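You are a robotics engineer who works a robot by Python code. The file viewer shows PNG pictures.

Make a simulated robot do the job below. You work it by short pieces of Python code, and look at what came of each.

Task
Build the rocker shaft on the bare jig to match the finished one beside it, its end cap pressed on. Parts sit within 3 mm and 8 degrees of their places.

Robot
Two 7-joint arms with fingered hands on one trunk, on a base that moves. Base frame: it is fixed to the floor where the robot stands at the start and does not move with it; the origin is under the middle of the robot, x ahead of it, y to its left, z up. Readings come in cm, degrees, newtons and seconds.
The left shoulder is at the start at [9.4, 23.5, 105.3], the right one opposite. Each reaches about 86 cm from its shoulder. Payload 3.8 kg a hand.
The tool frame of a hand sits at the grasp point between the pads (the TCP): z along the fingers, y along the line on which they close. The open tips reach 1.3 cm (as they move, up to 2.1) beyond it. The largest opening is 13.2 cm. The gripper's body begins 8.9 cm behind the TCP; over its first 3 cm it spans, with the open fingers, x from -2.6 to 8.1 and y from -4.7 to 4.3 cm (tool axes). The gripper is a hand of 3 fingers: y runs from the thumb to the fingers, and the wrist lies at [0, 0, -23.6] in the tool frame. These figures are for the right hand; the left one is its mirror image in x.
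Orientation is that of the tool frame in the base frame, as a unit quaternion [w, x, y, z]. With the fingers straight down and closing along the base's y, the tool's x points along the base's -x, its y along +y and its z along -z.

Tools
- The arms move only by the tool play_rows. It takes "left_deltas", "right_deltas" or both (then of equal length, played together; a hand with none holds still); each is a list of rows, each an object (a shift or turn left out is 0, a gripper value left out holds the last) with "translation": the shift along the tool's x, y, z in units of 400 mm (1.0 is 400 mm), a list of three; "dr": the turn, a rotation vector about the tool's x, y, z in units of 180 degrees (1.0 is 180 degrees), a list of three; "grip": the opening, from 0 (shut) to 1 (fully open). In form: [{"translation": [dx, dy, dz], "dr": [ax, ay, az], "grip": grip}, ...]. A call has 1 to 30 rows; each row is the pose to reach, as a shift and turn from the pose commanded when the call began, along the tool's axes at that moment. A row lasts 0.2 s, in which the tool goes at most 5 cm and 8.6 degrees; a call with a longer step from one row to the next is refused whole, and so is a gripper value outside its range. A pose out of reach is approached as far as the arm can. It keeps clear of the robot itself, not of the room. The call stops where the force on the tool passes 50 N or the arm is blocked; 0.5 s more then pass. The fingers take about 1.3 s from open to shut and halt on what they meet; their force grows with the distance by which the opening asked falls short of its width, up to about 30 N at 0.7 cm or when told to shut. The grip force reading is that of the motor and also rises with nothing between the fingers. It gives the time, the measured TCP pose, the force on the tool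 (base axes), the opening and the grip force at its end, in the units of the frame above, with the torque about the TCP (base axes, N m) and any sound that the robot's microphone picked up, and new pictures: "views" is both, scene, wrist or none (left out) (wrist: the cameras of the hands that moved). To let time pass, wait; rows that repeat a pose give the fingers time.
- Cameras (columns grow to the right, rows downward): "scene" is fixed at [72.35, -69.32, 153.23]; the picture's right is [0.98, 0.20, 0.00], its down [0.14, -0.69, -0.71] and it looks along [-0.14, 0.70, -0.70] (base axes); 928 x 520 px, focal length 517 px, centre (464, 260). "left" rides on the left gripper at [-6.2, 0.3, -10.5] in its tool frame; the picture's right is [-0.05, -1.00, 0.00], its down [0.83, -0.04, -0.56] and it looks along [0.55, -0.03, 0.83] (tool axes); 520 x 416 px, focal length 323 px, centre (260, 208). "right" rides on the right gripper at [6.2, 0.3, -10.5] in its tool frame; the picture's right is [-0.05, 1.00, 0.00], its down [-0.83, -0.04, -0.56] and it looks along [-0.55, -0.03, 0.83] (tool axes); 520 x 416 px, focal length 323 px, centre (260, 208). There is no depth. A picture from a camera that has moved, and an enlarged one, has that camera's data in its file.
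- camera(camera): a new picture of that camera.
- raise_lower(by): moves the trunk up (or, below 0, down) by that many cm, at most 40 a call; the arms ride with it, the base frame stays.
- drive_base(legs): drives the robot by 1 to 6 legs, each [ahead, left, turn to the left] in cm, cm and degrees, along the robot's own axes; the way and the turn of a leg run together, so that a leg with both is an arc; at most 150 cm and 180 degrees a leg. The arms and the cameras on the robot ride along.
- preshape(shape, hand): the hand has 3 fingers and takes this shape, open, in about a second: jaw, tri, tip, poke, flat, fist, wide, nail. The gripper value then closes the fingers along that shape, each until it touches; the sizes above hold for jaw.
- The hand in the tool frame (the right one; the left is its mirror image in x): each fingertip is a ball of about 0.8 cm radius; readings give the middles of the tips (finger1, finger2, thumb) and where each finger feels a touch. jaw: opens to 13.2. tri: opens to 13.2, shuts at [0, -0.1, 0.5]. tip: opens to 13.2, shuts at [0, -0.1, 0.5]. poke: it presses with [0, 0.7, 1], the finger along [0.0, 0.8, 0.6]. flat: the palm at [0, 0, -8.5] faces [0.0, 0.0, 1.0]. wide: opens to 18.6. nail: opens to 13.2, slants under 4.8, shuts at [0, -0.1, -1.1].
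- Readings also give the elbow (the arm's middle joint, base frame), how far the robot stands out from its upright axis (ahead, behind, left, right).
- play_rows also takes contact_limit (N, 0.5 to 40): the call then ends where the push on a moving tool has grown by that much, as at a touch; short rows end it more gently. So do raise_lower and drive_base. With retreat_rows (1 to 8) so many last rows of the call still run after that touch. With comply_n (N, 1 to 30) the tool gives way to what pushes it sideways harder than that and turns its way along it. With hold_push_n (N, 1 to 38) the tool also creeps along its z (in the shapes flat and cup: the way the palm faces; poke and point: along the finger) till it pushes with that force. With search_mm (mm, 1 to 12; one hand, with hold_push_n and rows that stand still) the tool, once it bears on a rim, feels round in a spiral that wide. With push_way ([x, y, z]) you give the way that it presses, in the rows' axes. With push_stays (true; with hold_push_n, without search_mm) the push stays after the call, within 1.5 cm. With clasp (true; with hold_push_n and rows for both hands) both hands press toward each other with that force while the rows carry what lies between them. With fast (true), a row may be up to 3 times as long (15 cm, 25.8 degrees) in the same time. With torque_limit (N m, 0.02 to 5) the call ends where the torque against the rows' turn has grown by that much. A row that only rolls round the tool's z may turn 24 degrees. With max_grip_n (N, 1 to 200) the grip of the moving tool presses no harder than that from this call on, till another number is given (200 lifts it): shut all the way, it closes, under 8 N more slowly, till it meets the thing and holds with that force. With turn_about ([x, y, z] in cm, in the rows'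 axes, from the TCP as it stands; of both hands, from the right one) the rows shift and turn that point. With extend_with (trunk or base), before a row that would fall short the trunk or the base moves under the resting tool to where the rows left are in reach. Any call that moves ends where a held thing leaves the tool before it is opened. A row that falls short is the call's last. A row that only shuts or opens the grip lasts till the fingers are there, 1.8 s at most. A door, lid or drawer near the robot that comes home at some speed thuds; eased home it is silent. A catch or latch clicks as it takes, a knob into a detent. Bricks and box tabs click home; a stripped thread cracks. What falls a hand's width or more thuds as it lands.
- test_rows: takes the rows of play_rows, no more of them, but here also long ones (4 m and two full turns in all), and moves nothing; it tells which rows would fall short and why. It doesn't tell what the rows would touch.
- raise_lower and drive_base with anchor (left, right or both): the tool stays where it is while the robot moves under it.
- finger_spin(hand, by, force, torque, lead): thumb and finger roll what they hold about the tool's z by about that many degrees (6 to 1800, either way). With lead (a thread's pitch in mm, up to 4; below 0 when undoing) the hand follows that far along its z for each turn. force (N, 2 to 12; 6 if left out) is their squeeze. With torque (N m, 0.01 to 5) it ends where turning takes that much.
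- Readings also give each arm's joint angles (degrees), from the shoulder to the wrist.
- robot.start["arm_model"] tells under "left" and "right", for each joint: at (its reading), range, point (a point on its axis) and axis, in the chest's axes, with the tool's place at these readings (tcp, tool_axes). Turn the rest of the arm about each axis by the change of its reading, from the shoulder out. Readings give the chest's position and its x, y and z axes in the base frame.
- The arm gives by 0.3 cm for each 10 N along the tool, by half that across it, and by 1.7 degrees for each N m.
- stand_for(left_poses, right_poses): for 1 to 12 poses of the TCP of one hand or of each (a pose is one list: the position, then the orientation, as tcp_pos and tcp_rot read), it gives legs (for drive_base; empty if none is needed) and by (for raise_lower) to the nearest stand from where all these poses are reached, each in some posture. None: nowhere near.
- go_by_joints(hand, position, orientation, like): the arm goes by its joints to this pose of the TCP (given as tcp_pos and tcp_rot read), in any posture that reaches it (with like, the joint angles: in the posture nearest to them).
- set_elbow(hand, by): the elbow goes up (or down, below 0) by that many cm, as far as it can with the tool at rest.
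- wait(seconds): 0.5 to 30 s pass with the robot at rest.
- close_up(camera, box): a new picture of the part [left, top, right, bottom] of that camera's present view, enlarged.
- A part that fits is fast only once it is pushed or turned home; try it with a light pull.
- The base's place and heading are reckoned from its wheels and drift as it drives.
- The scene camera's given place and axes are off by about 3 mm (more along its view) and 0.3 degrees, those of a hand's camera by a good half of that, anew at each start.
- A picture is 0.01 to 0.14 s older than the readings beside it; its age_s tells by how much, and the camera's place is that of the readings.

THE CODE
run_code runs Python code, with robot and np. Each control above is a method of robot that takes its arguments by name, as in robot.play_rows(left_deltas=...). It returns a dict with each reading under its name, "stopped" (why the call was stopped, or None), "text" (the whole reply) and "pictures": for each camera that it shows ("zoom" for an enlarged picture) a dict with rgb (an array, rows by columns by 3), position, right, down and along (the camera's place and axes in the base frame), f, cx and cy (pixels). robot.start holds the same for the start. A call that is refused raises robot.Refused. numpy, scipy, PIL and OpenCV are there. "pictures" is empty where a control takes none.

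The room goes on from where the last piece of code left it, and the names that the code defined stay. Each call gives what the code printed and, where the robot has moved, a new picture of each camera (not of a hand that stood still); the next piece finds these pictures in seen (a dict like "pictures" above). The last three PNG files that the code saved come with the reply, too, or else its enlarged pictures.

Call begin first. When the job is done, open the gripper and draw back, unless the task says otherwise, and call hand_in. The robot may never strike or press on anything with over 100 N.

Request:
begin()

```text
The code runs in /workdir/runs/start0.
time: 0.0
left_tcp_pos: [52.96, 29.99, 100.38]
left_tcp_rot: [0.0, 0.001, 1.0, 0.0]
left_wrist_force: [0.4, 0.9, -0.5]
left_torque: [-0.01, -0.01, -0.01]
left_grip_width: 13.17
left_grasp_force: 0.1
left_shape: jaw
left_fingertips: [[-1.21, 7.39, 0.47], [1.14, 7.48, 0.45], [-0.02, -7.5, 0.45]]
left_joint angles: [110.5, 76.2, -48.5, 90.4, -81.1, 115.2, -46.4]
left_elbow: [31.49, 46.52, 110.66]
right_tcp_pos: [27.95, -11.75, 106.21]
right_tcp_rot: [0.0, 0.001, 1.0, 0.0]
right_wrist_force: [0.4, -0.6, -0.2]
right_torque: [0.0, 0.01, -0.03]
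right_grip_width: 13.18
right_grasp_force: 0.1
right_shape: jaw
right_fingertips: [[1.21, 7.38, 0.48], [-1.27, 7.41, 0.49], [0.08, -7.49, 0.41]]
right_joint angles: [129.7, 60.3, -40.0, 128.3, 133.9, -110.5, 21.2]
right_elbow: [36.05, -37.69, 117.47]
trunk travel left (down, up): [-35.0, 13.2]
robot x, y, heading: [0.03, -0.16, -0.0]
stands out: [61.7, 28.0, 53.7, 45.3]
chest position: [4.68, 0.11, 104.95]
chest axes: [[0.874, 0.0, -0.4859], [0.0, 1.0, 0.0], [0.4859, 0.0, 0.874]]
at 0 s; pictures: scene, right, left
```

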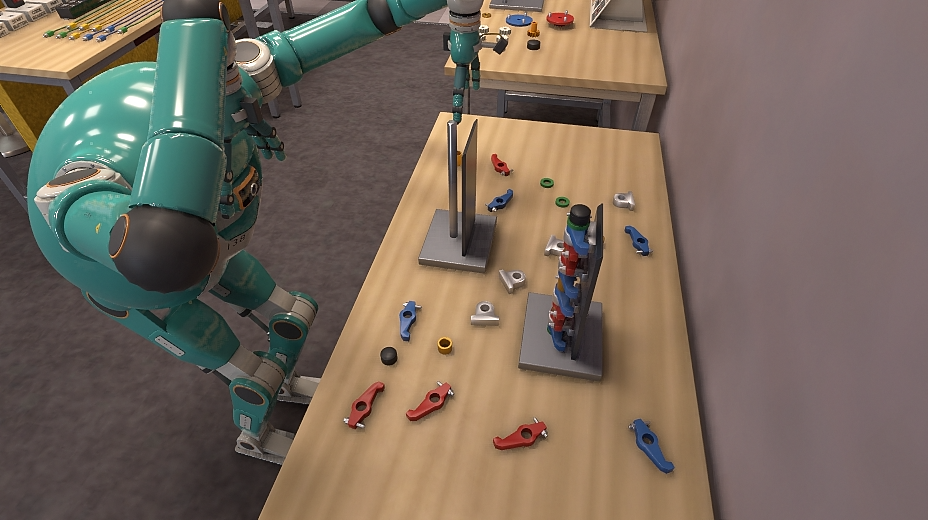

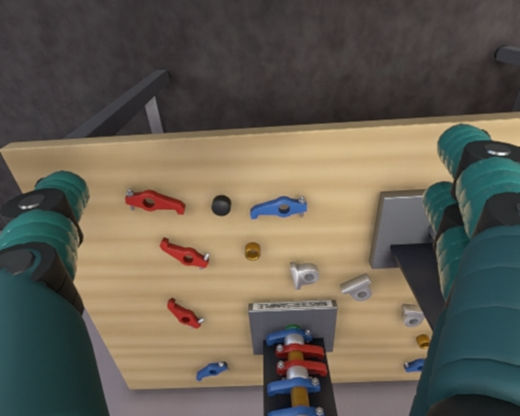

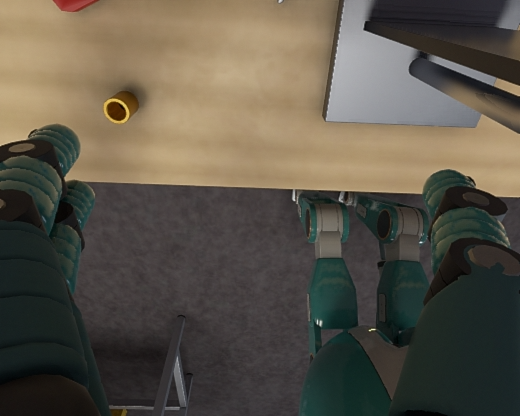

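```python
import numpy as np
from PIL import Image
print(robot.start.keys())
print(robot.start['arm_model'])
for k,v in robot.start['pictures'].items():
    print(k,{a:b for a,b in v.items() if a!='rgb'})
r=robot.close_up(camera='scene',box=[500,190,640,390])
print(r['text'])
r=robot.close_up(camera='scene',box=[400,100,680,310])
r=robot.close_up(camera='scene',box=[330,270,690,490])
```

```text
dict_keys(['stopped', 'text', 'time', 'left_tcp_pos', 'left_tcp_rot', 'left_wrist_force', 'left_torque', 'left_grip_width', 'left_grasp_force', 'left_shape', 'left_fingertips', 'left_joint angles', 'left_elbow', 'right_tcp_pos', 'right_tcp_rot', 'right_wrist_force', 'right_torque', 'right_grip_width', 'right_grasp_force', 'right_shape', 'right_fingertips', 'right_joint angles', 'right_elbow', 'trunk travel left (down, up)', 'robot x, y, heading', 'stands out', 'chest position', 'chest axes', 'pictures', 'arm_model'])
{'left': {'at': [110.5, 76.16, -48.55, 90.38, -81.08, 115.16, -46.41], 'range': [[-66.0, 170.0], [-23.0, 147.0], [-147.0, 147.0], [2.0, 144.0], [-164.0, 164.0], [-115.0, 115.0], [-172.0, 172.0]], 'point': [[2.0, 17.39, 0.0], [3.91, 23.48, 2.63], [8.58, 30.88, 6.75], [20.57, 46.32, 18.41], [25.5, 42.63, 26.25], [32.91, 30.01, 40.22], [35.58, 30.0, 35.42]], 'axis': [[0.0, -0.9553, -0.2955], [-0.3503, -0.2768, 0.8948], [-0.4828, -0.7653, -0.4257], [0.7939, -0.1773, -0.5817], [-0.3665, 0.6238, -0.6903], [0.6025, 0.7245, 0.3349], [-0.4859, 0.0001, 0.874]], 'slides': [False, False, False, False, False, False, False], 'tcp': [44.4, 30.0, 19.57], 'tool_axes': [[-0.874, -0.0002, -0.4859], [-0.0002, 1.0, -0.0002], [0.4859, -0.0001, -0.874]]}, 'right': {'at': [129.66, 60.32, -40.04, 128.34, 133.93, -110.48, 21.23], 'range': [[-66.0, 170.0], [-23.0, 147.0], [-147.0, 147.0], [2.0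, 144.0], [-164.0, 164.0], [-115.0, 115.0], [-172.0, 172.0]], 'point': [[2.0, -17.39, 0.0], [3.57, -23.3, 3.19], [9.01, -28.29, 9.45], [21.24, -37.84, 26.1], [17.83, -29.42, 30.22], [8.4, -11.75, 33.09], [11.07, -11.74, 28.28]], 'axis': [[0.0, -0.9553, 0.2955], [0.6382, -0.2275, -0.7355], [0.5619, -0.5155, 0.647], [-0.8135, -0.4862, 0.3192], [-0.4662, 0.8732, 0.1418], [0.8148, 0.3614, 0.4534], [0.486, 0.0008, -0.874]], 'slides': [False, False, False, False, False, False, False], 'tcp': [19.88, -11.73, 12.44], 'tool_axes': [[-0.874, 0.0009, -0.486], [0.0004, 1.0, 0.0011], [0.486, 0.0008, -0.874]]}}
scene {'position': array([ 72.35, -69.32, 153.23]), 'right': array([0.9805, 0.1965, 0.    ]), 'down': array([ 0.1384, -0.6907, -0.7098]), 'along': array([-0.1395,  0.696 , -0.7044]), 'f': 517.1, 'cx': 464.0, 'cy': 260.0, 'age_s': 0.042}
right {'position': array([ 22.05, -11.37, 116.71]), 'right': array([5.320e-02, 9.986e-01, 8.000e-04]), 'down': array([ 0.8303, -0.0447,  0.5556]), 'along': array([ 0.5548, -0.0289, -0.8315]), 'f': 322.8, 'cx': 260.0, 'cy': 208.0, 'age_s': 0.042}
left {'position': array([ 59.11,  30.21, 110.95]), 'right': array([ 5.110e-02, -9.987e-01,  5.000e-04]), 'down': array([-0.8298, -0.0421,  0.5564]), 'along': array([-0.5557, -0.0288, -0.8309]), 'f': 322.8, 'cx': 260.0, 'cy': 208.0, 'age_s': 0.018}
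2.60 times; it has an f, cx and cy of its own
at 0 s; pictures: 002_zoom.png, 003_zoom.png, 004_zoom.png
```

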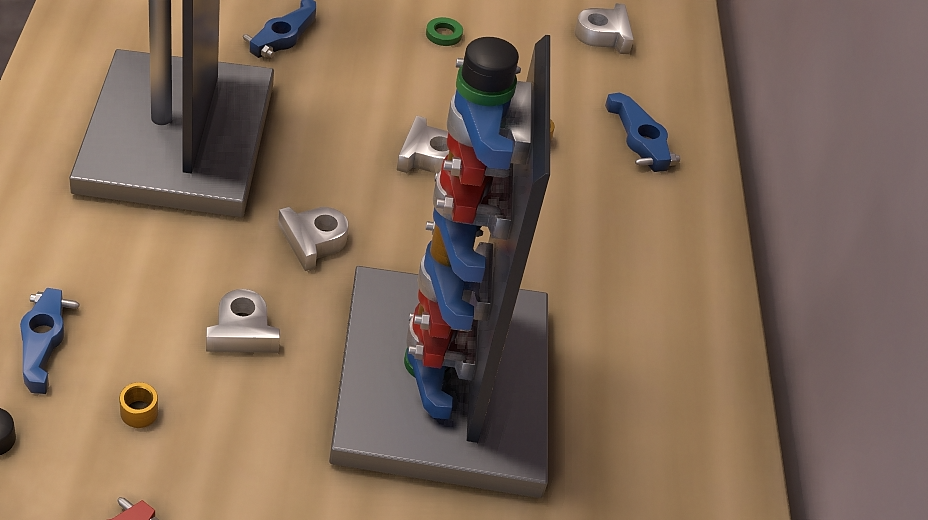

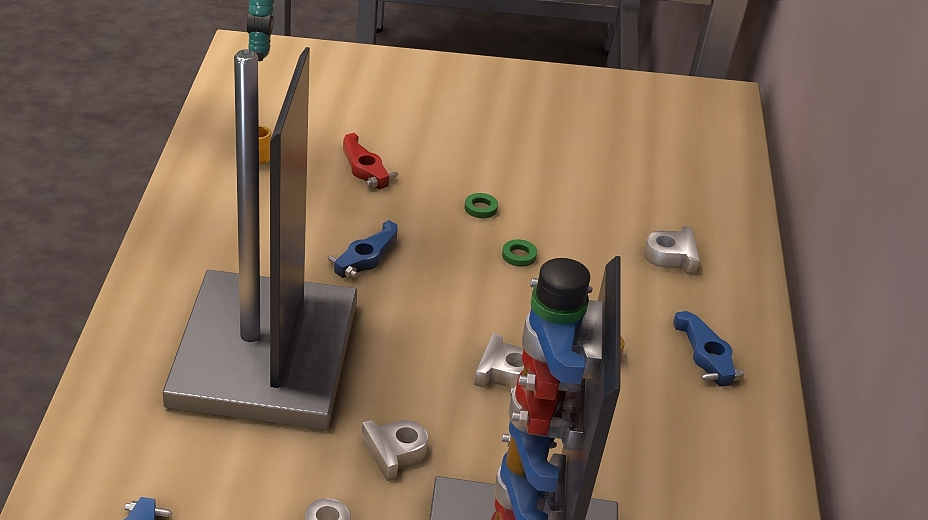

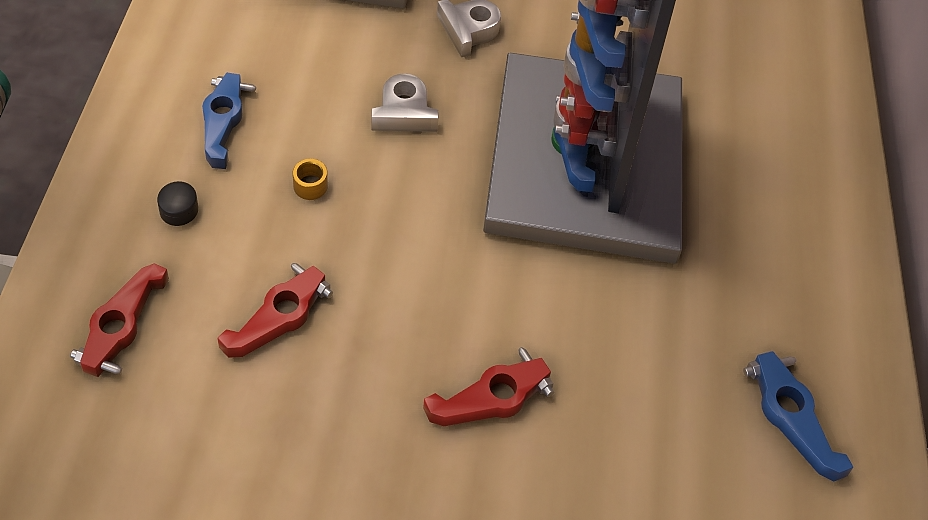

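```python
r=robot.close_up(camera='right',box=[230,290,360,416])
r=robot.close_up(camera='scene',box=[530,195,630,290])
r=robot.close_up(camera='scene',box=[520,270,620,370])
```

```text
at 0 s; pictures: 005_zoom.png, 006_zoom.png, 007_zoom.png
```

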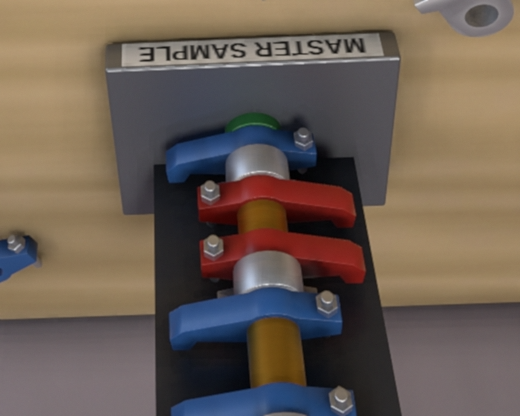

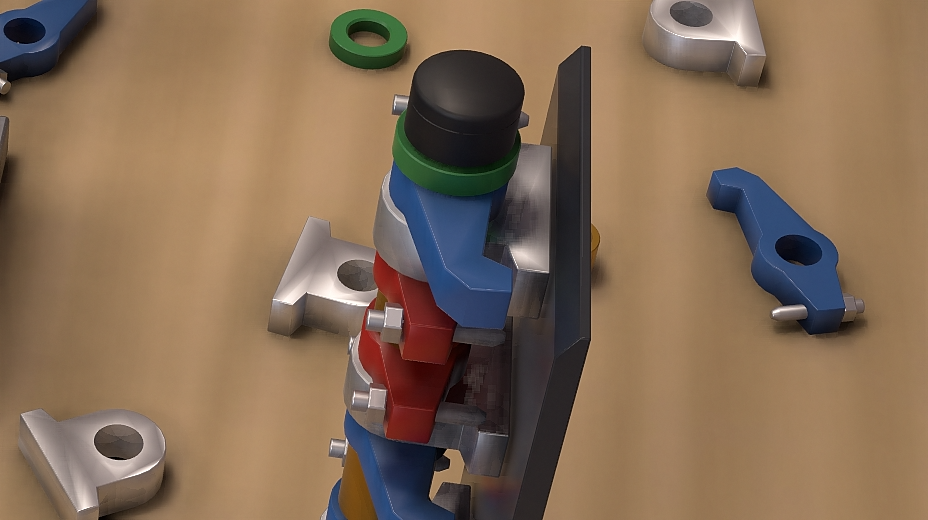

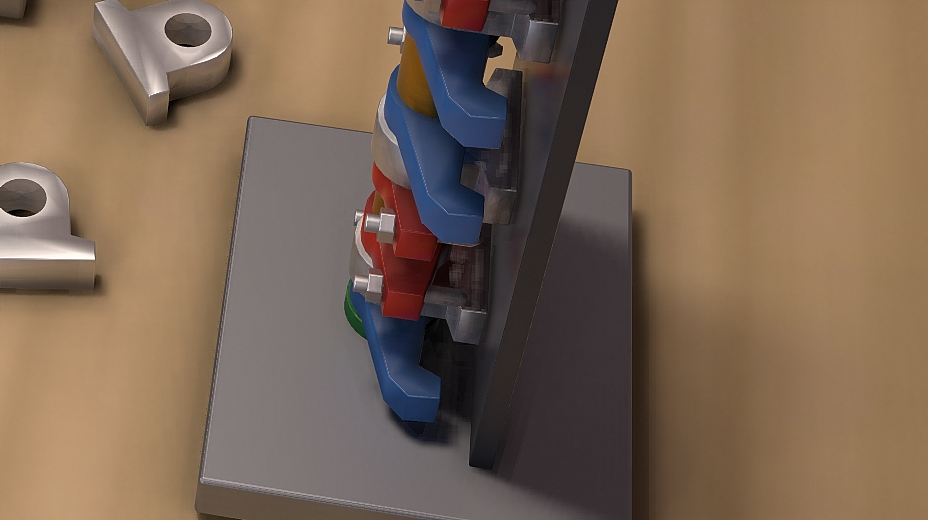

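```python
import cv2
from scipy.spatial.transform import Rotation as Rot
S0=robot.start['pictures']
def ray(p,u,v):
    d=np.array(p['along'])+np.array(p['right'])*(u-p['cx'])/p['f']+np.array(p['down'])*(v-p['cy'])/p['f']
    return np.array(p['position'],float),d/np.linalg.norm(d)
def onz(p,u,v,z):
    o,d=ray(p,u,v); return o+d*(z-o[2])/d[2]
def proj(p,X):
    X=np.asarray(X,float)-np.array(p['position'])
    zz=X@np.array(p['along'])
    return np.stack([p['cx']+p['f']*(X@np.array(p['right']))/zz,p['cy']+p['f']*(X@np.array(p['down']))/zz],-1)
def tri(obs):
    A=np.zeros((3,3));b=np.zeros(3);rs=[]
    for p,u,v in obs:
        o,d=ray(p,u,v);M=np.eye(3)-np.outer(d,d);A+=M;b+=M@o;rs.append((o,M))
    X=np.linalg.solve(A,b)
    return X,[round(float(np.linalg.norm(M@(X-o))),2) for o,M in rs]
np.set_printoptions(precision=2,suppress=True,linewidth=160)
sc,rc,lc=S0['scene'],S0['right'],S0['left']
print('cap',tri([(sc,389,354),(rc,221,205)]))
print('gold',tri([(sc,445,343),(rc,253,251)]))
print('blue',tri([(sc,408,316),(rc,284,209)]))
print('red1',tri([(sc,364,407),(rc,149,203)]))
print('red2',tri([(sc,435,399),(rc,188,257)]))
print('red3',tri([(sc,526,434),(rc,186,317)]))
print('ped',tri([(sc,485,308),(rc,310,277)]))
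print('jig corner',tri([(sc,433,209),(lc,325,121)]))
print('jig corner',tri([(sc,418,258),(lc,478,126)]))
print('shaft base',tri([(sc,454,235),(lc,417,69)]))
```

```text
cap (array([ 48.52, -18.76,  75.62]), [0.1, 0.1])
gold (array([ 57.88, -14.5 ,  75.75]), [0.1, 0.1])
blue (array([49.57, -9.38, 75.63]), [0.33, 0.33])
red1 (array([ 47.6 , -29.65,  75.55]), [0.13, 0.13])
red2 (array([ 58.8 , -25.76,  75.46]), [0.2, 0.2])
red3 (array([ 74.5 , -28.96,  75.48]), [0.22, 0.22])
ped (array([63.78, -5.02, 76.26]), [0.31, 0.31])
jig corner (array([47.03, 22.34, 75.78]), [0.52, 0.52])
jig corner (array([47.71,  5.38, 76.2 ]), [0.29, 0.29])
shaft base (array([53.42, 14.08, 76.2 ]), [0.05, 0.05])
at 0 s; pictures: none, as the robot has not moved
```

```python
def onx(p,u,v,x):
    o,d=ray(p,u,v); return o+d*(x-o[0])/d[0]
def ony(p,u,v,y):
    o,d=ray(p,u,v); return o+d*(y-o[1])/d[1]
print('shaft top',ony(sc,452,123,14.1))
print('plate top near',onz(sc,462,253,76.2), 'far top',)
b=onz(sc,463,253,76.2)
print(ony(sc,463,155,b[1]), onx(sc,476,119,b[0]))
print('master base corners',[onz(sc,u,v,76.2) for u,v in [(526,293),(518,363),(602,374),(603,303)]])
print('jig base corners',[onz(sc,u,v,76.2) for u,v in [(434,209),(418,259),(486,267),(497,216)]])
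print('table',[onz(sc,u,v,74.5) for u,v in [(440,112),(659,133),(258,519),(714,519)]])
def rectify(p,z,x0,x1,y0,y1,s):
    # image with +x up, +y left
    xs=np.arange(x1,x0,-1/s); ys=np.arange(y1,y0,-1/s)
    X,Y=np.meshgrid(xs,ys,indexing='ij')
    P=np.stack([X,Y,np.full_like(X,z)],-1)
    uv=proj(p,P).astype(np.float32)
    return cv2.remap(np.ascontiguousarray(p['rgb']),uv[...,0]-0.5,uv[...,1]-0.5,cv2.INTER_CUBIC)
def grid(im,x0,x1,y0,y1,s,step=10):
    im=im.copy()
    for x in np.arange(np.ceil(x0/step)*step,x1,step):
        r=int(round((x1-x)*s)); cv2.line(im,(0,r),(im.shape[1],r),(255,255,255),1); cv2.putText(im,'x%g'%x,(2,r-2),0,0.4,(0,0,0),1)
    for y in np.arange(np.ceil(y0/step)*step,y1,step):
        c=int(round((y1-y)*s)); cv2.line(im,(c,0),(c,im.shape[0]),(255,255,255),1); cv2.putText(im,'y%g'%y,(c+2,12),0,0.4,(0,0,0),1)
    return im
im=rectify(sc,75.5,35,105,-45,70,11)
Image.fromarray(grid(im,35,105,-45,70,11)).save('top.png')
```

```text
shaft top [ 53.37  14.1  103.97]
plate top near [56.26  8.8  76.2 ] far top
[ 56.5    8.84 100.84] [ 56.47  22.08 100.7 ]
master base corners [array([71.  ,  0.08, 76.2 ]), array([ 71.48, -16.59,  76.2 ]), array([ 86.01, -15.98,  76.2 ]), array([86.03,  0.44, 76.2 ])]
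jig base corners [array([46.85, 22.08, 76.2 ]), array([47.48,  5.17, 76.2 ]), array([62.  ,  5.66, 76.2 ]), array([61.74, 22.46, 76.2 ])]
table [array([37.07, 69.62, 74.5 ]), array([101.5 ,  70.26,  74.5 ]), array([ 38.12, -49.13,  74.5 ]), array([102.35, -36.26,  74.5 ])]
at 0 s; pictures: top.png
```

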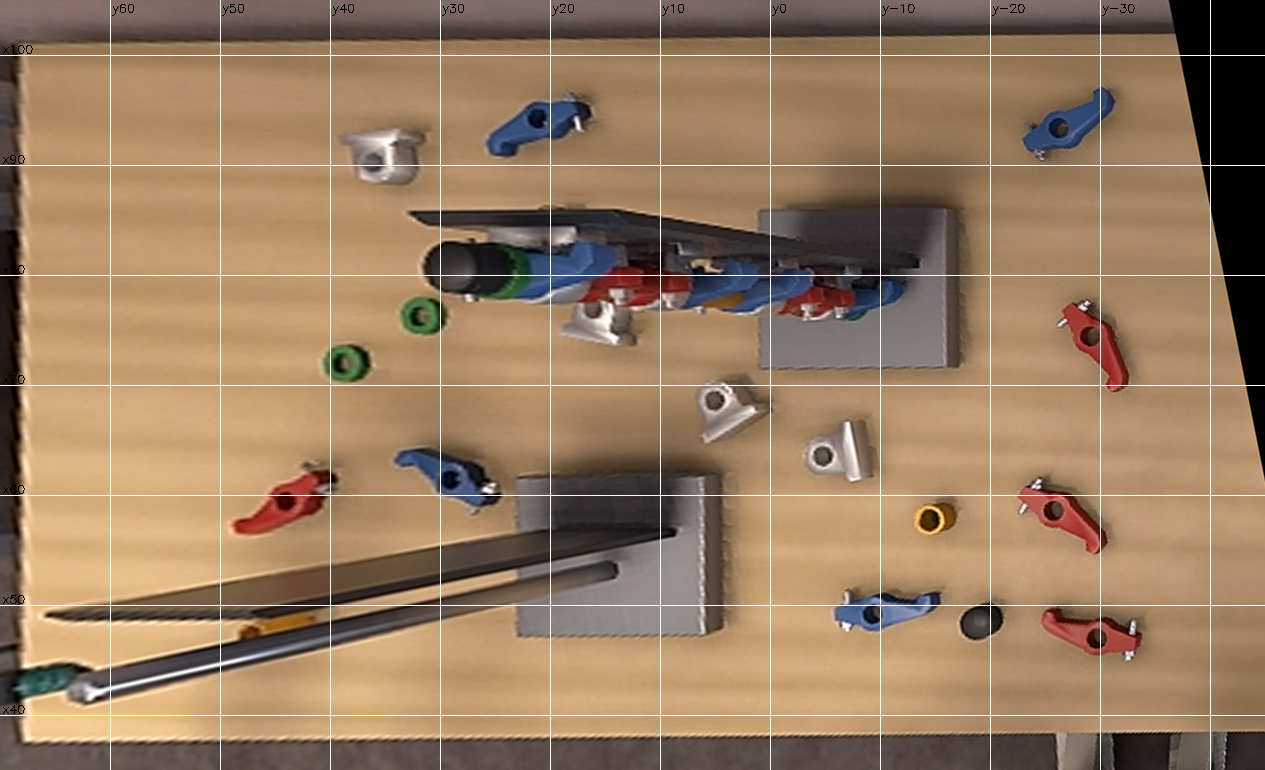

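```python
ST={'r':robot.start}
def upd(r):
    if 'left_tcp_pos' in r or 'right_tcp_pos' in r:
        d=dict(ST['r']); d.update(r); ST['r']=d
    return r
def q2R(q): return Rot.from_quat([q[1],q[2],q[3],q[0]]).as_matrix()
def R2q(R):
    q=Rot.from_matrix(R).as_quat(); return [float(q[3]),float(q[0]),float(q[1]),float(q[2])]
def pose(h):
    r=ST['r']; return np.array(r[h+'_tcp_pos'],float),q2R(r[h+'_tcp_rot'])
def ori(yaw=0,tilt=0,flip=False):
    ps,th=np.radians(yaw),np.radians(tilt)
    z=np.array([np.sin(th)*np.cos(ps),np.sin(th)*np.sin(ps),-np.cos(th)]); y=np.array([-np.sin(ps),np.cos(ps),0])
    if flip: y=-y
    return np.stack([np.cross(y,z),y,z],1)
def mkrow(p0,R0,p,R,g=None):
    row={'translation':[float(a) for a in R0.T@(p-p0)/40],'dr':[float(a) for a in Rot.from_matrix(R0.T@R).as_rotvec()/np.pi]}
    if g is not None: row['grip']=float(g)
    return row
def interp(p0,R0,p,R,step=4,rstep=7):
    rv=Rot.from_matrix(R0.T@R).as_rotvec()
    n=max(1,int(np.ceil(max(np.linalg.norm(p-p0)/step,np.degrees(np.linalg.norm(rv))/rstep))))
    return [(p0+(p-p0)*k/n,R0@Rot.from_rotvec(rv*k/n).as_matrix()) for k in range(1,n+1)]
def brief(h,r=None):
    r=ST['r']; p,R=pose(h)
    print(h,'p',p,'z',R[:,2],'y',R[:,1],'F',r[h+'_wrist_force'],'w',r[h+'_grip_width'],'gf',r[h+'_grasp_force'],'J',r[h+'_joint angles'],'el',r[h+'_elbow'],'stop',r.get('stopped'))
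def path(h,wps,grip=None,step=4,rstep=7,quiet=False,**kw):
    p0,R0=pose(h); pts=[]; pa,Ra=p0,R0
    for p,R in wps:
        p=pa if p is None else np.array(p,float); R=Ra if R is None else R
        pts+=interp(pa,Ra,p,R,step,rstep); pa,Ra=p,R
    while pts:
        p0,R0=pose(h)
        ch=[]
        for p,R in pts[:30]:
            if np.degrees(np.linalg.norm(Rot.from_matrix(R0.T@R).as_rotvec()))>170: break
            ch.append((p,R))
        pts=pts[len(ch):]
        r=upd(robot.play_rows(**{h+'_deltas':[mkrow(p0,R0,p,R,grip) for p,R in ch]},**kw))
        e=np.linalg.norm(pose(h)[0]-ch[-1][0])
        if r['stopped'] or e>1.0:
            if not quiet or not kw.get('contact_limit'): print('!! stopped:',r['stopped'],'err %.2f'%e)
            break
    if not quiet: brief(h)
    return r
def move(h,p=None,R=None,**kw): return path(h,[(p,R)],**kw)
def test(h,wps):
    p0,R0=pose(h)
    r=robot.test_rows(**{h+'_deltas':[mkrow(p0,R0,np.array(p,float),R) for p,R in wps]}); return r['text']
def cam(c): return robot.camera(camera=c)['pictures'][c]
def zoom(c,box): return robot.close_up(camera=c,box=[int(b) for b in box])['pictures']['zoom']
r=move('left',[53,32,115],None)
print(r['text'])
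print(test('left',[([62,32,112],ori(0,33.5))]))
print(test('right',[([45,-10,100],ori(0,45))]))
print(robot.stand_for(left_poses=[[94,21,75.5]+R2q(ori(0,0))]))
print(robot.stand_for(left_poses=[[94,21,75.5]+R2q(ori(0,30))])['text'])
print(robot.stand_for(right_poses=[[93.3,-26,75.5]+R2q(ori(0,0))])['text'])
```

```text
left p [ 53.28  32.11 115.06] z [ 0.  0. -1.] y [0. 1. 0.] F [0.9, -0.3, 0.4] w 13.17 gf 0.1 J [157.0, 73.5, -97.8, 65.8, -63.9, 115.4, -63.3] el [28.41, 41.62, 124.55] stop None
time: 1.3
left_tcp_pos: [53.28, 32.11, 115.06]
left_tcp_rot: [0.0, 0.001, 1.0, 0.0]
left_wrist_force: [0.9, -0.3, 0.4]
left_torque: [-0.03, -0.01, -0.02]
left_grip_width: 13.17
left_grasp_force: 0.1
left_shape: jaw
left_fingertips: [[-1.21, 7.39, 0.47], [1.14, 7.48, 0.45], [-0.02, -7.5, 0.45]]
left_joint angles: [157.0, 73.5, -97.8, 65.8, -63.9, 115.4, -63.3]
left_elbow: [28.41, 41.62, 124.55]
right_tcp_pos: [27.95, -11.76, 106.2]
right_tcp_rot: [0.0, 0.0, 1.0, 0.0]
right_wrist_force: [0.4, 0.5, 0.7]
right_torque: [0.0, 0.04, -0.01]
right_grip_width: 13.18
right_grasp_force: 0.0
right_shape: jaw
right_fingertips: [[1.21, 7.38, 0.48], [-1.27, 7.41, 0.49], [0.08, -7.49, 0.41]]
right_joint angles: [129.8, 60.3, -40.0, 128.3, 134.0, -110.5, 21.3]
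right_elbow: [36.05, -37.69, 117.47]
left joints allow a turn about the tool's z of: [110.0, -240.0]
trunk travel left (down, up): [-35.0, 13.2]
robot x, y, heading: [0.03, -0.16, -0.0]
stands out: [61.9, 28.0, 48.8, 45.2]
chest position: [4.69, 0.11, 104.9]
chest axes: [[0.8736, 0.0, -0.4866], [0.0, 1.0, 0.0], [0.4866, 0.0, 0.8736]]
every row is in reach
left fingertips at the last pose, as now bent (base frame): [[63.0, 39.3, 112.2], [61.0, 39.3, 110.9], [62.0, 24.4, 111.7]]
every row is in reach
right fingertips at the last pose, as now bent (base frame): [[44.6, -2.6, 98.7], [46.3, -2.6, 100.4], [45.4, -17.5, 99.6]]
{'stopped': None, 'text': 'legs: [[30.0, 0.0, 0.0], [0.0, 0.0, -15.0]]\nby: 0.0', 'legs': [[30.0, 0.0, 0.0], [0.0, 0.0, -15.0]], 'by': 0.0, 'pictures': {}}
legs: [[22.5, 0.0, 0.0]]
by: -10.0
legs: [[30.0, 0.0, 0.0], [0.0, 0.0, 15.0]]
by: 0.0
at 1 s; pictures: scene, left
```

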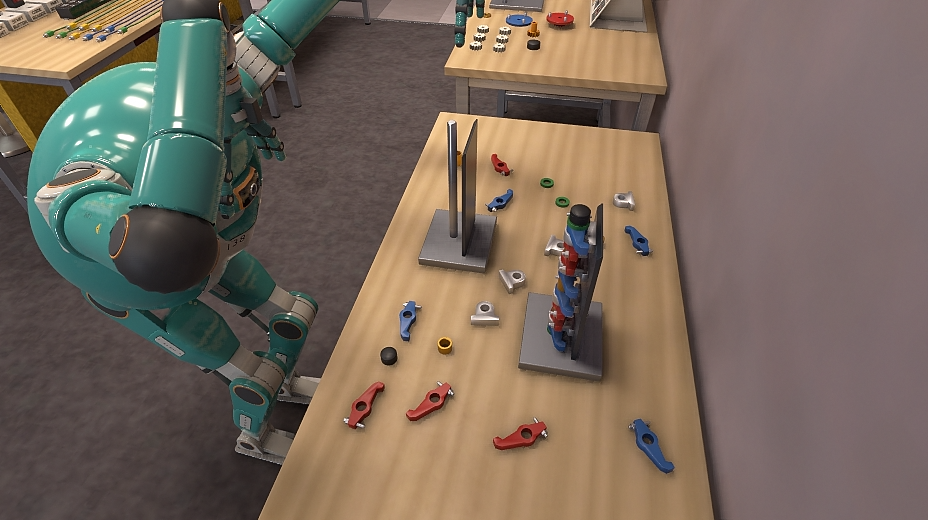

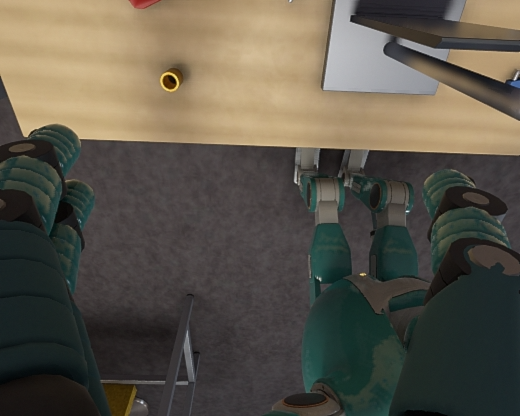

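```python
r=move('left',[62,34,112],ori(0,36))
L1=cam('left')
r=move('right',[50,-8.5,96],ori(0,42))
R1=cam('right')
```

```text
left p [ 61.72  33.87 112.04] z [ 0.59  0.   -0.81] y [-0.  1.  0.] F [0.2, 0.2, 0.4] w 13.17 gf 0.0 J [151.5, 89.3, -94.3, 92.6, -85.1, 79.1, -54.8] el [24.24, 48.17, 120.51] stop None
right p [50.11 -8.42 95.83] z [ 0.67  0.   -0.74] y [-0.  1. -0.] F [0.4, 0.1, 0.5] w 13.18 gf 0.1 J [120.6, 59.8, -68.9, 133.3, 63.5, -97.6, 8.3] el [37.4, -38.28, 112.67] stop None
at 5 s; pictures: scene, right, left
```

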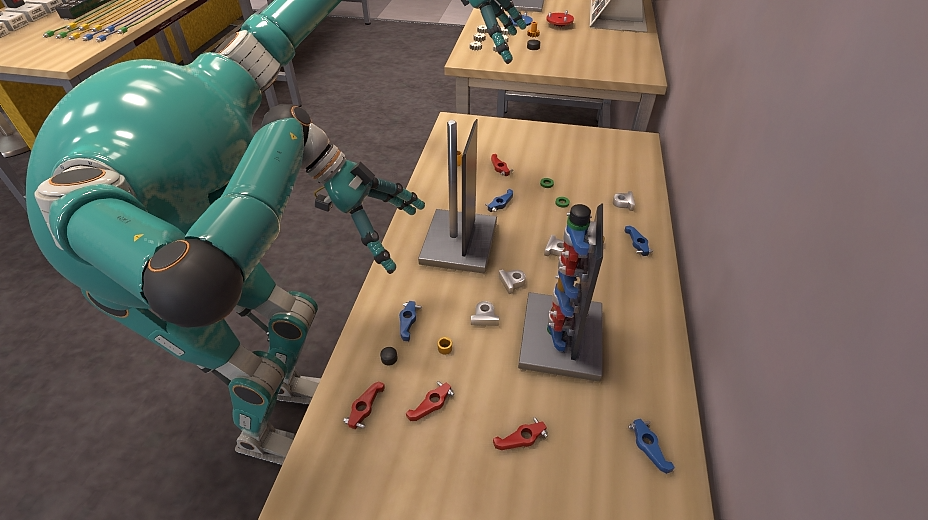

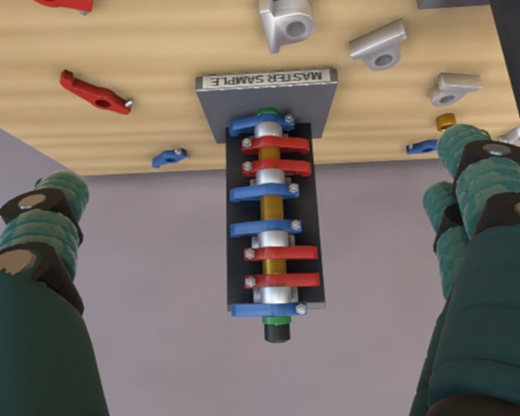

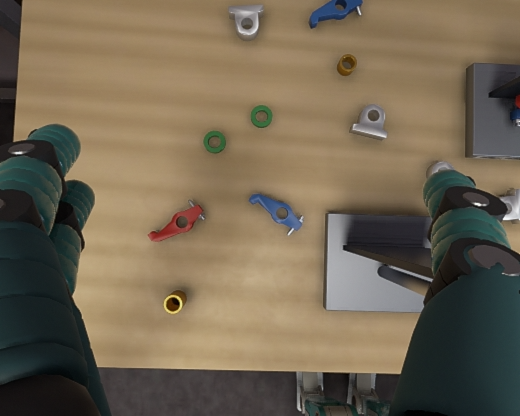

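```python
r=move('right',[62,-8.5,90],ori(0,52))
R2=cam('right')
def rectx(p,x,y0,y1,z0,z1,s):
    zs=np.arange(z1,z0,-1/s); ys=np.arange(y1,y0,-1/s)
    Z,Y=np.meshgrid(zs,ys,indexing='ij')
    uv=proj(p,np.stack([np.full_like(Z,x),Y,Z],-1)).astype(np.float32)
    return cv2.remap(np.ascontiguousarray(p['rgb']),uv[...,0]-0.5,uv[...,1]-0.5,cv2.INTER_CUBIC)
za=zoom('right',[130,0,390,208]); zb=zoom('right',[130,208,390,416])
print(R2['position'],R2['along'])
zl=zoom('left',[130,80,410,330])
```

```text
right p [62.01 -8.63 90.09] z [ 0.79 -0.   -0.62] y [ 0.  1. -0.] F [0.1, -0.3, -0.3] w 13.18 gf 0.2 J [113.1, 57.1, -78.2, 117.6, 39.7, -83.3, 1.9] el [38.23, -38.17, 107.27] stop None
[50.09 -8.24 92.01] [ 1.   -0.03 -0.08]
at 6 s; pictures: scene, right, 022_zoom.png, 023_zoom.png, 024_zoom.png
```

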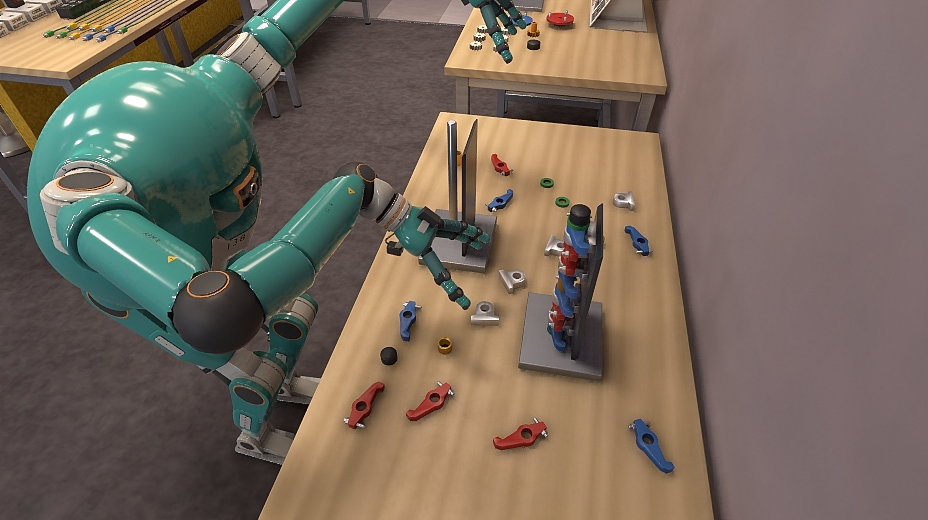

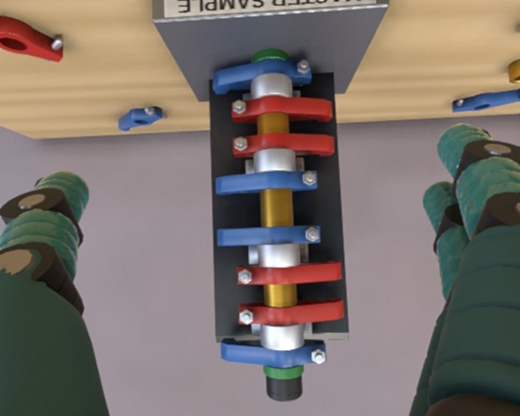

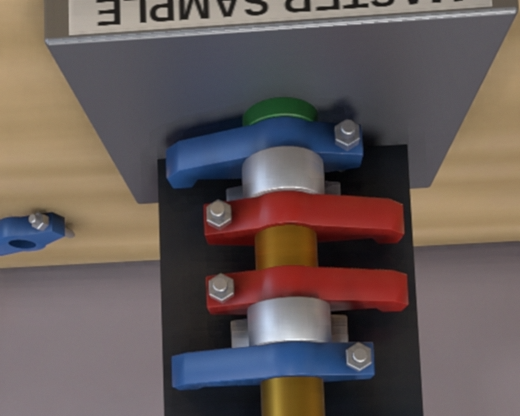

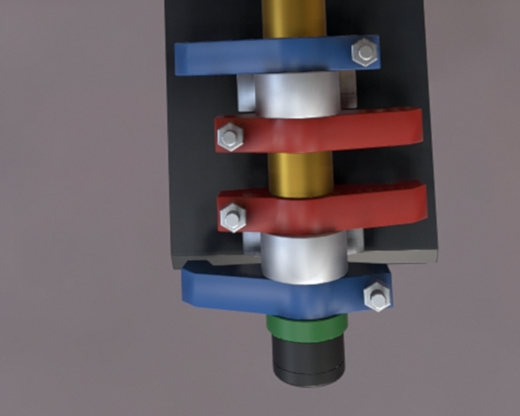

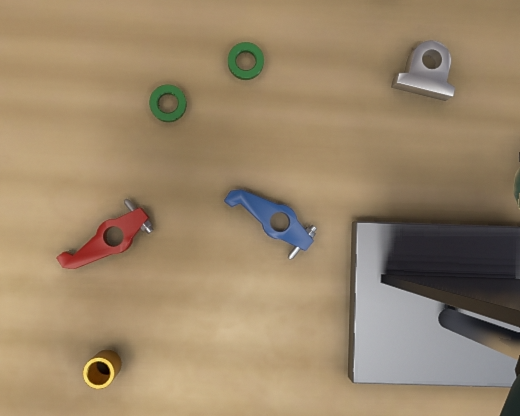

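```python
print('master cap top',tri([(sc,580.3,209.5),(R1,277.5,338),(R2,284,394)]))
print('nut top blue',tri([(R1,302,309),(R2,319,356)]))
print('nut bottom blue',tri([(R1,289,120),(R2,303.5,66)]))
s=30
im=rectx(R2,76.2,-16,0,74,107,s)
for z in range(75,107):
    r_=int(round((107-z)*s)); cv2.line(im,(0,r_),(60,r_),(255,255,255),1); cv2.putText(im,'%d'%z,(2,r_-2),0,0.4,(0,0,0),1)
for y in range(-15,0):
    c=int(round((0-y)*s)); cv2.line(im,(c,0),(c,20),(255,255,255),1); cv2.putText(im,'%d'%y,(c-10,32),0,0.35,(0,0,0),1)
Image.fromarray(im).save('m.png')
im=rectify(zl,75.6,44,80,12,52,25)
Image.fromarray(grid(im,44,80,12,52,25,5)).save('top.png')
for nm,a,b in [('G1',(261.5,116.5),(562,201.5)),('G2',(215,142),(547,182.5)),('B3',(282.5,213),(502,201)),('R4',(182,221),(500.5,164)),('P3',(372.5,116),(558,244)),('P4',(247,24),(622,198))]:
    print(nm,tri([(L1,*a),(sc,*b)]))
```

```text
master cap top (array([ 77.45,  -7.82, 104.95]), [0.08, 0.06, 0.11])
nut top blue (array([ 76.52,  -4.93, 101.81]), [0.0, 0.0])
nut bottom blue (array([78.36, -4.88, 77.17]), [0.12, 0.12])
G1 (array([76.48, 33.14, 74.54]), [0.28, 0.28])
G2 (array([72.18, 40.18, 74.52]), [0.21, 0.21])
B3 (array([61.89, 29.37, 75.27]), [0.05, 0.05])
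R4 (array([59.65, 44.38, 75.58]), [0.32, 0.32])
P3 (array([76.75, 16.2 , 75.96]), [0.52, 0.52])
P4 (array([90.52, 36.03, 75.58]), [0.19, 0.19])
at 6 s; pictures: m.png, top.png
```

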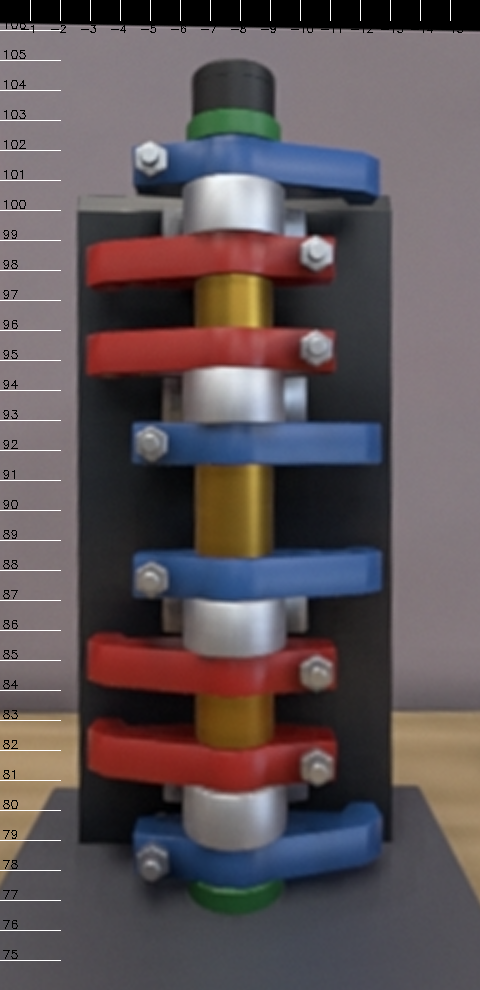

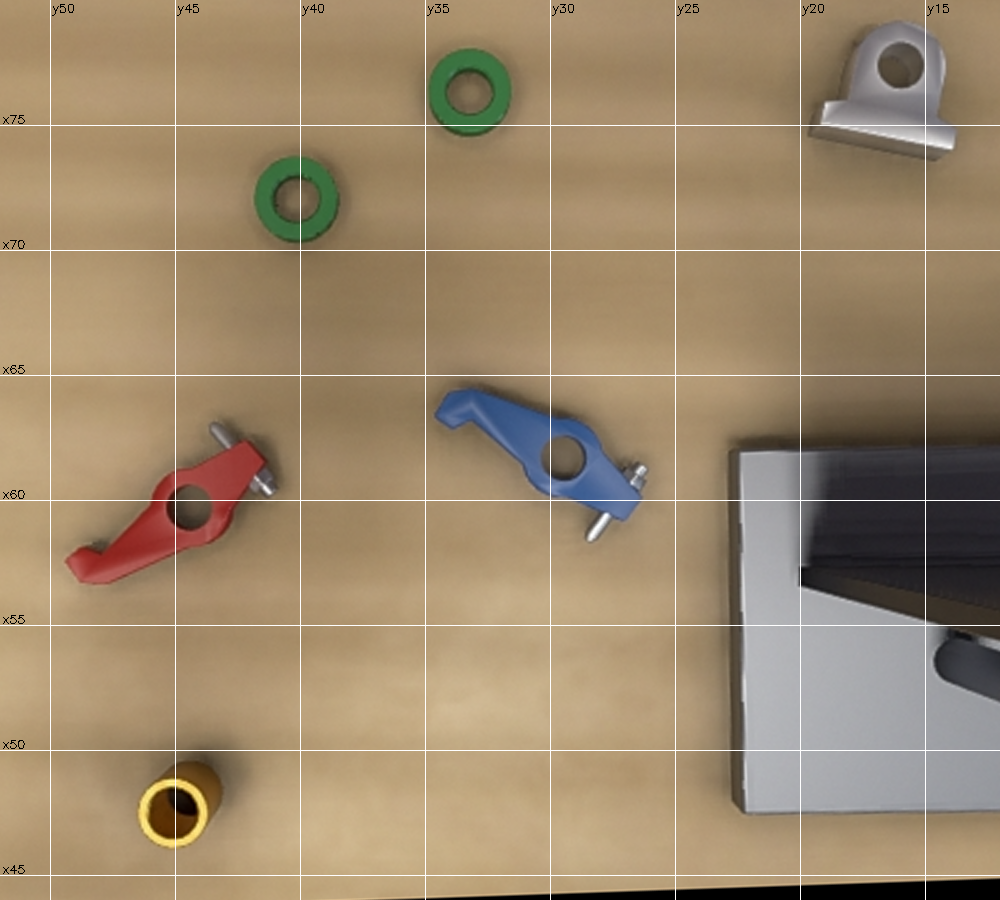

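```python
def grip(h,g,n=1,**kw):
    r=upd(robot.play_rows(**{h+'_deltas':[{'grip':float(g)}]*n},**kw)); return r
r=move('right',[55,-22,100],ori(0,45))
ims=[]
for sh in ['jaw','tri','tip','nail']:
    r=upd(robot.preshape(shape=sh,hand='right'))
    row=[]
    for g in [0.68,0.26]:
        r=grip('right',g)
        print(sh,g,r['right_grip_width'],r['right_fingertips'])
        a=cam('right')['rgb']; b=zoom('scene',[340,230,500,350])['rgb']
        b=b[:,(b.shape[1]-690)//2:(b.shape[1]+690)//2] if b.shape[1]>690 else b
        row+= [cv2.resize(a,(325,260)),cv2.resize(b,(345,260))]
    ims.append(np.hstack(row))
Image.fromarray(np.vstack(ims)).save('shapes.png')
```

```text
right p [ 54.99 -21.88  99.9 ] z [ 0.71  0.01 -0.7 ] y [-0.01  1.    0.  ] F [-0.1, -0.3, -0.1] w 13.18 gf 0.1 J [116.3, 87.5, -66.5, 131.7, 66.5, -79.1, -14.4] el [26.81, -49.6, 114.07] stop None
jaw 0.68 8.86 [[1.18, 5.19, 0.65], [-1.21, 5.16, 0.63], [0.03, -5.43, 0.5]]
jaw 0.26 3.15 [[1.15, 2.2, 0.52], [-1.2, 2.2, 0.56], [0.0, -2.47, 0.34]]
tri 0.68 8.72 [[1.2, 5.36, 0.54], [-1.2, 5.32, 0.51], [-0.04, -5.42, 0.46]]
tri 0.26 3.08 [[1.29, 2.27, 0.49], [-1.16, 2.33, 0.51], [0.0, -2.29, 0.48]]
tip 0.68 8.87 [[1.17, 5.16, 0.48], [-1.17, 5.24, 0.43], [-0.07, -5.45, 0.53]]
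tip 0.26 3.45 [[1.2, 2.37, 0.47], [-1.2, 2.42, 0.45], [-0.03, -2.51, 0.31]]
nail 0.68 8.99 [[1.17, 5.19, 0.52], [-1.2, 5.19, 0.55], [0.04, -5.31, 0.49]]
nail 0.26 3.5 [[1.18, 2.58, -1.12], [-1.2, 2.48, -1.09], [-0.06, -2.66, -1.16]]
at 24 s; pictures: scene, right, shapes.png
```

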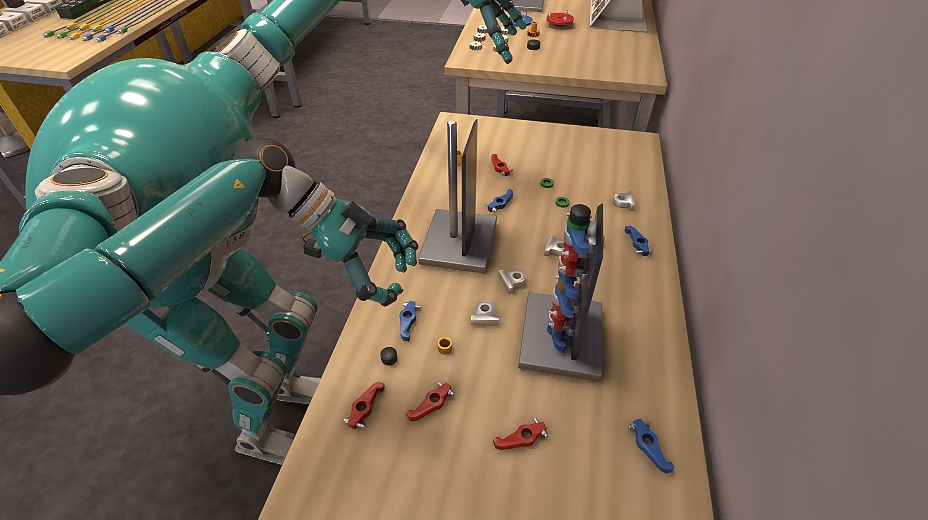

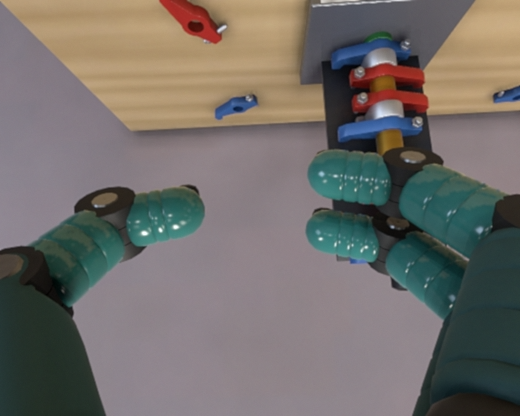

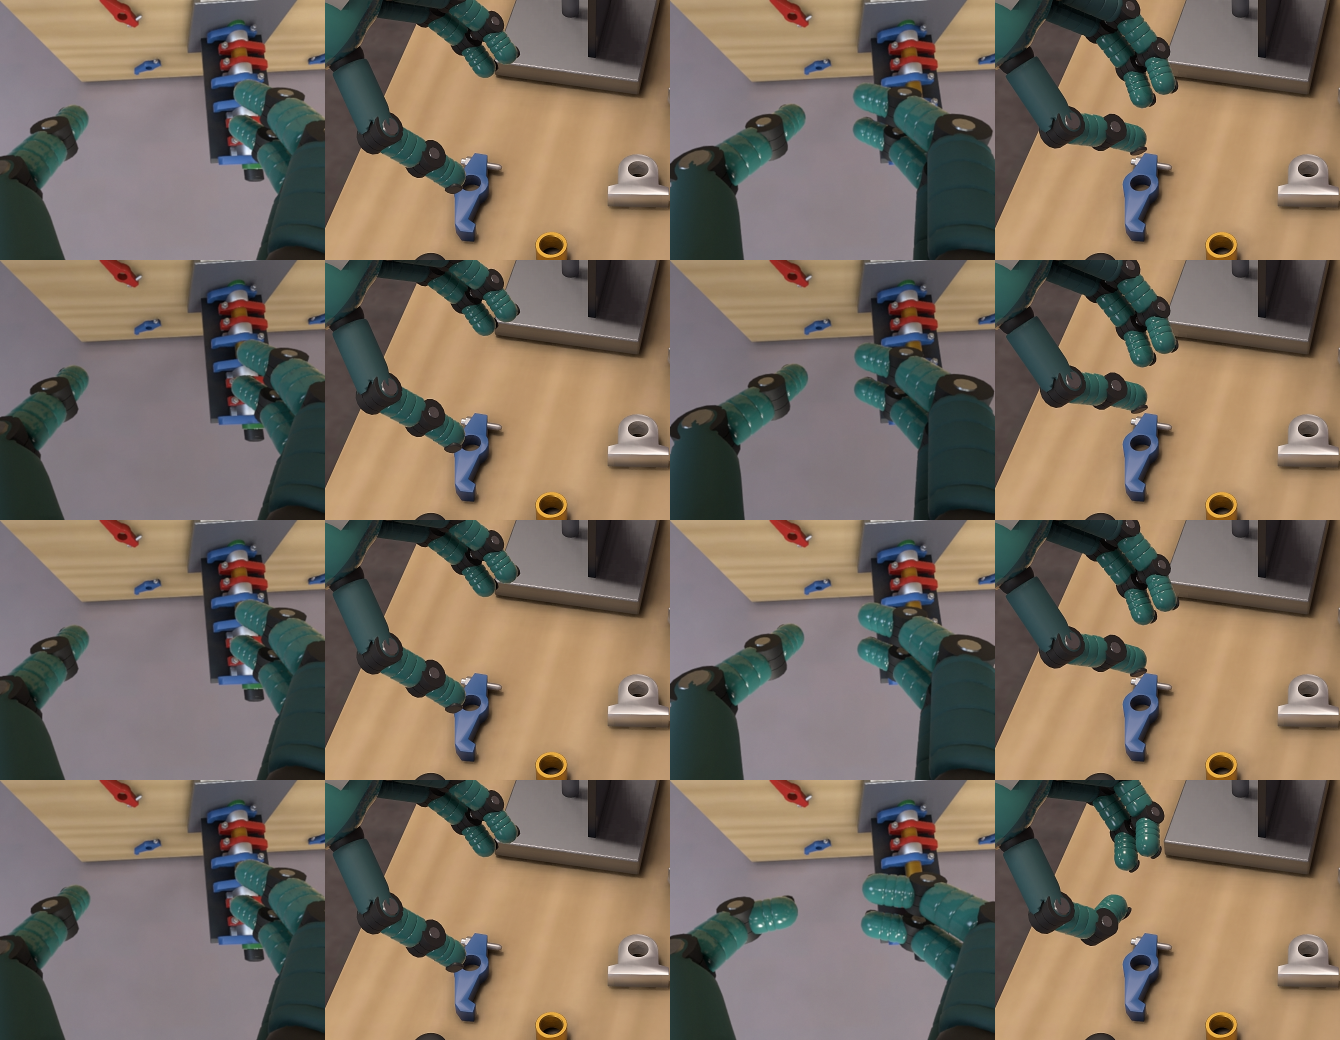

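```python
r=upd(robot.preshape(shape='jaw',hand='right'))
for th in [25,30,40]:
    print(th,test('right',[([45,-5,110],ori(0,th)),([53.4,14.1,108],ori(0,th)),([53.4,14.1,100],ori(0,th)),([53.4,14.1,90],ori(0,th)),([53.4,14.1,77],ori(0,th))]))
print('left flip',test('left',[([55,34,112],ori(90,0)),([53.4,14.1,112],ori(0,30,True)),([53.4,14.1,100],ori(0,30,True)),([53.4,14.1,90],ori(0,30,True)),([53.4,14.1,77],ori(0,30,True))]))
print('left flip2',test('left',[([55,34,112],ori(-90,0)),([53.4,14.1,112],ori(0,30,True)),([53.4,14.1,100],ori(0,30,True)),([53.4,14.1,90],ori(0,30,True)),([53.4,14.1,77],ori(0,30,True))]))
for p in [[72.2,40.2,75],[76.5,33,75],[62,29.4,75]]:
    print(p,test('left',[(p,ori(0,0))]))
```

```text
25 every row is in reach
right fingertips at the last pose, as now bent (base frame): [[52.6, 21.1, 76.2], [54.7, 21.1, 77.2], [53.6, 6.8, 76.8]]
30 every row is in reach
right fingertips at the last pose, as now bent (base frame): [[52.6, 21.1, 76.2], [54.7, 21.1, 77.3], [53.6, 6.8, 76.8]]
40 every row is in reach
right fingertips at the last pose, as now bent (base frame): [[52.9, 21.1, 76.0], [54.7, 21.1, 77.6], [53.7, 6.8, 76.9]]
left flip left hand would fall short: row 2, 3, 4, 5 (row 2: joint 7 at its end (1 is at the shoulder); short by 2.3 cm and 30.0 degrees; another posture of the arm reaches the last pose; with extend_with the robot looks for a place from which the rows are in reach)
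left fingertips at the last pose, as now bent (base frame): [[52.7, 6.6, 76.0], [54.8, 6.6, 77.2], [53.7, 21.5, 76.7]]
left flip2 left hand would fall short: row 2, 3, 4, 5 (row 2: joint 6, 7 at its end (1 is at the shoulder); short by 9.4 cm and 47.0 degrees; another posture of the arm reaches the last pose; with extend_with the robot looks for a place from which the rows are in reach)
left fingertips at the last pose, as now bent (base frame): [[52.7, 6.6, 76.0], [54.8, 6.6, 77.2], [53.7, 21.5, 76.7]]
[72.2, 40.2, 75] left hand would fall short: row 1 (row 1: the arm is stretched; short by 4.2 cm and 4.0 degrees; the last pose is in reach with the trunk moved by -20.0 cm; with extend_with the robot looks for a place from which the rows are in reach)
left fingertips at the last pose, as now bent (base frame): [[73.4, 47.6, 74.5], [71.0, 47.6, 74.5], [72.2, 32.7, 74.6]]
[76.5, 33, 75] left hand would fall short: row 1 (row 1: the arm is stretched; short by 7.9 cm and 8.0 degrees; no clear posture reaches the last pose from here; it does with the base 10.0 cm ahead and 0.0 to the left and the trunk moved by -15.0; it does with the tool turned by [0.0, -30.0, 0.0] degrees about the base axes; with extend_with the robot looks for a place from which the rows are in reach)
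left fingertips at the last pose, as now bent (base frame): [[77.7, 40.4, 74.5], [75.3, 40.4, 74.5], [76.6, 25.5, 74.6]]
[62, 29.4, 75] every row is in reach
left fingertips at the last pose, as now bent (base frame): [[63.2, 36.8, 74.5], [60.8, 36.8, 74.5], [62.1, 21.9, 74.6]]
at 25 s; pictures: scene, right
```

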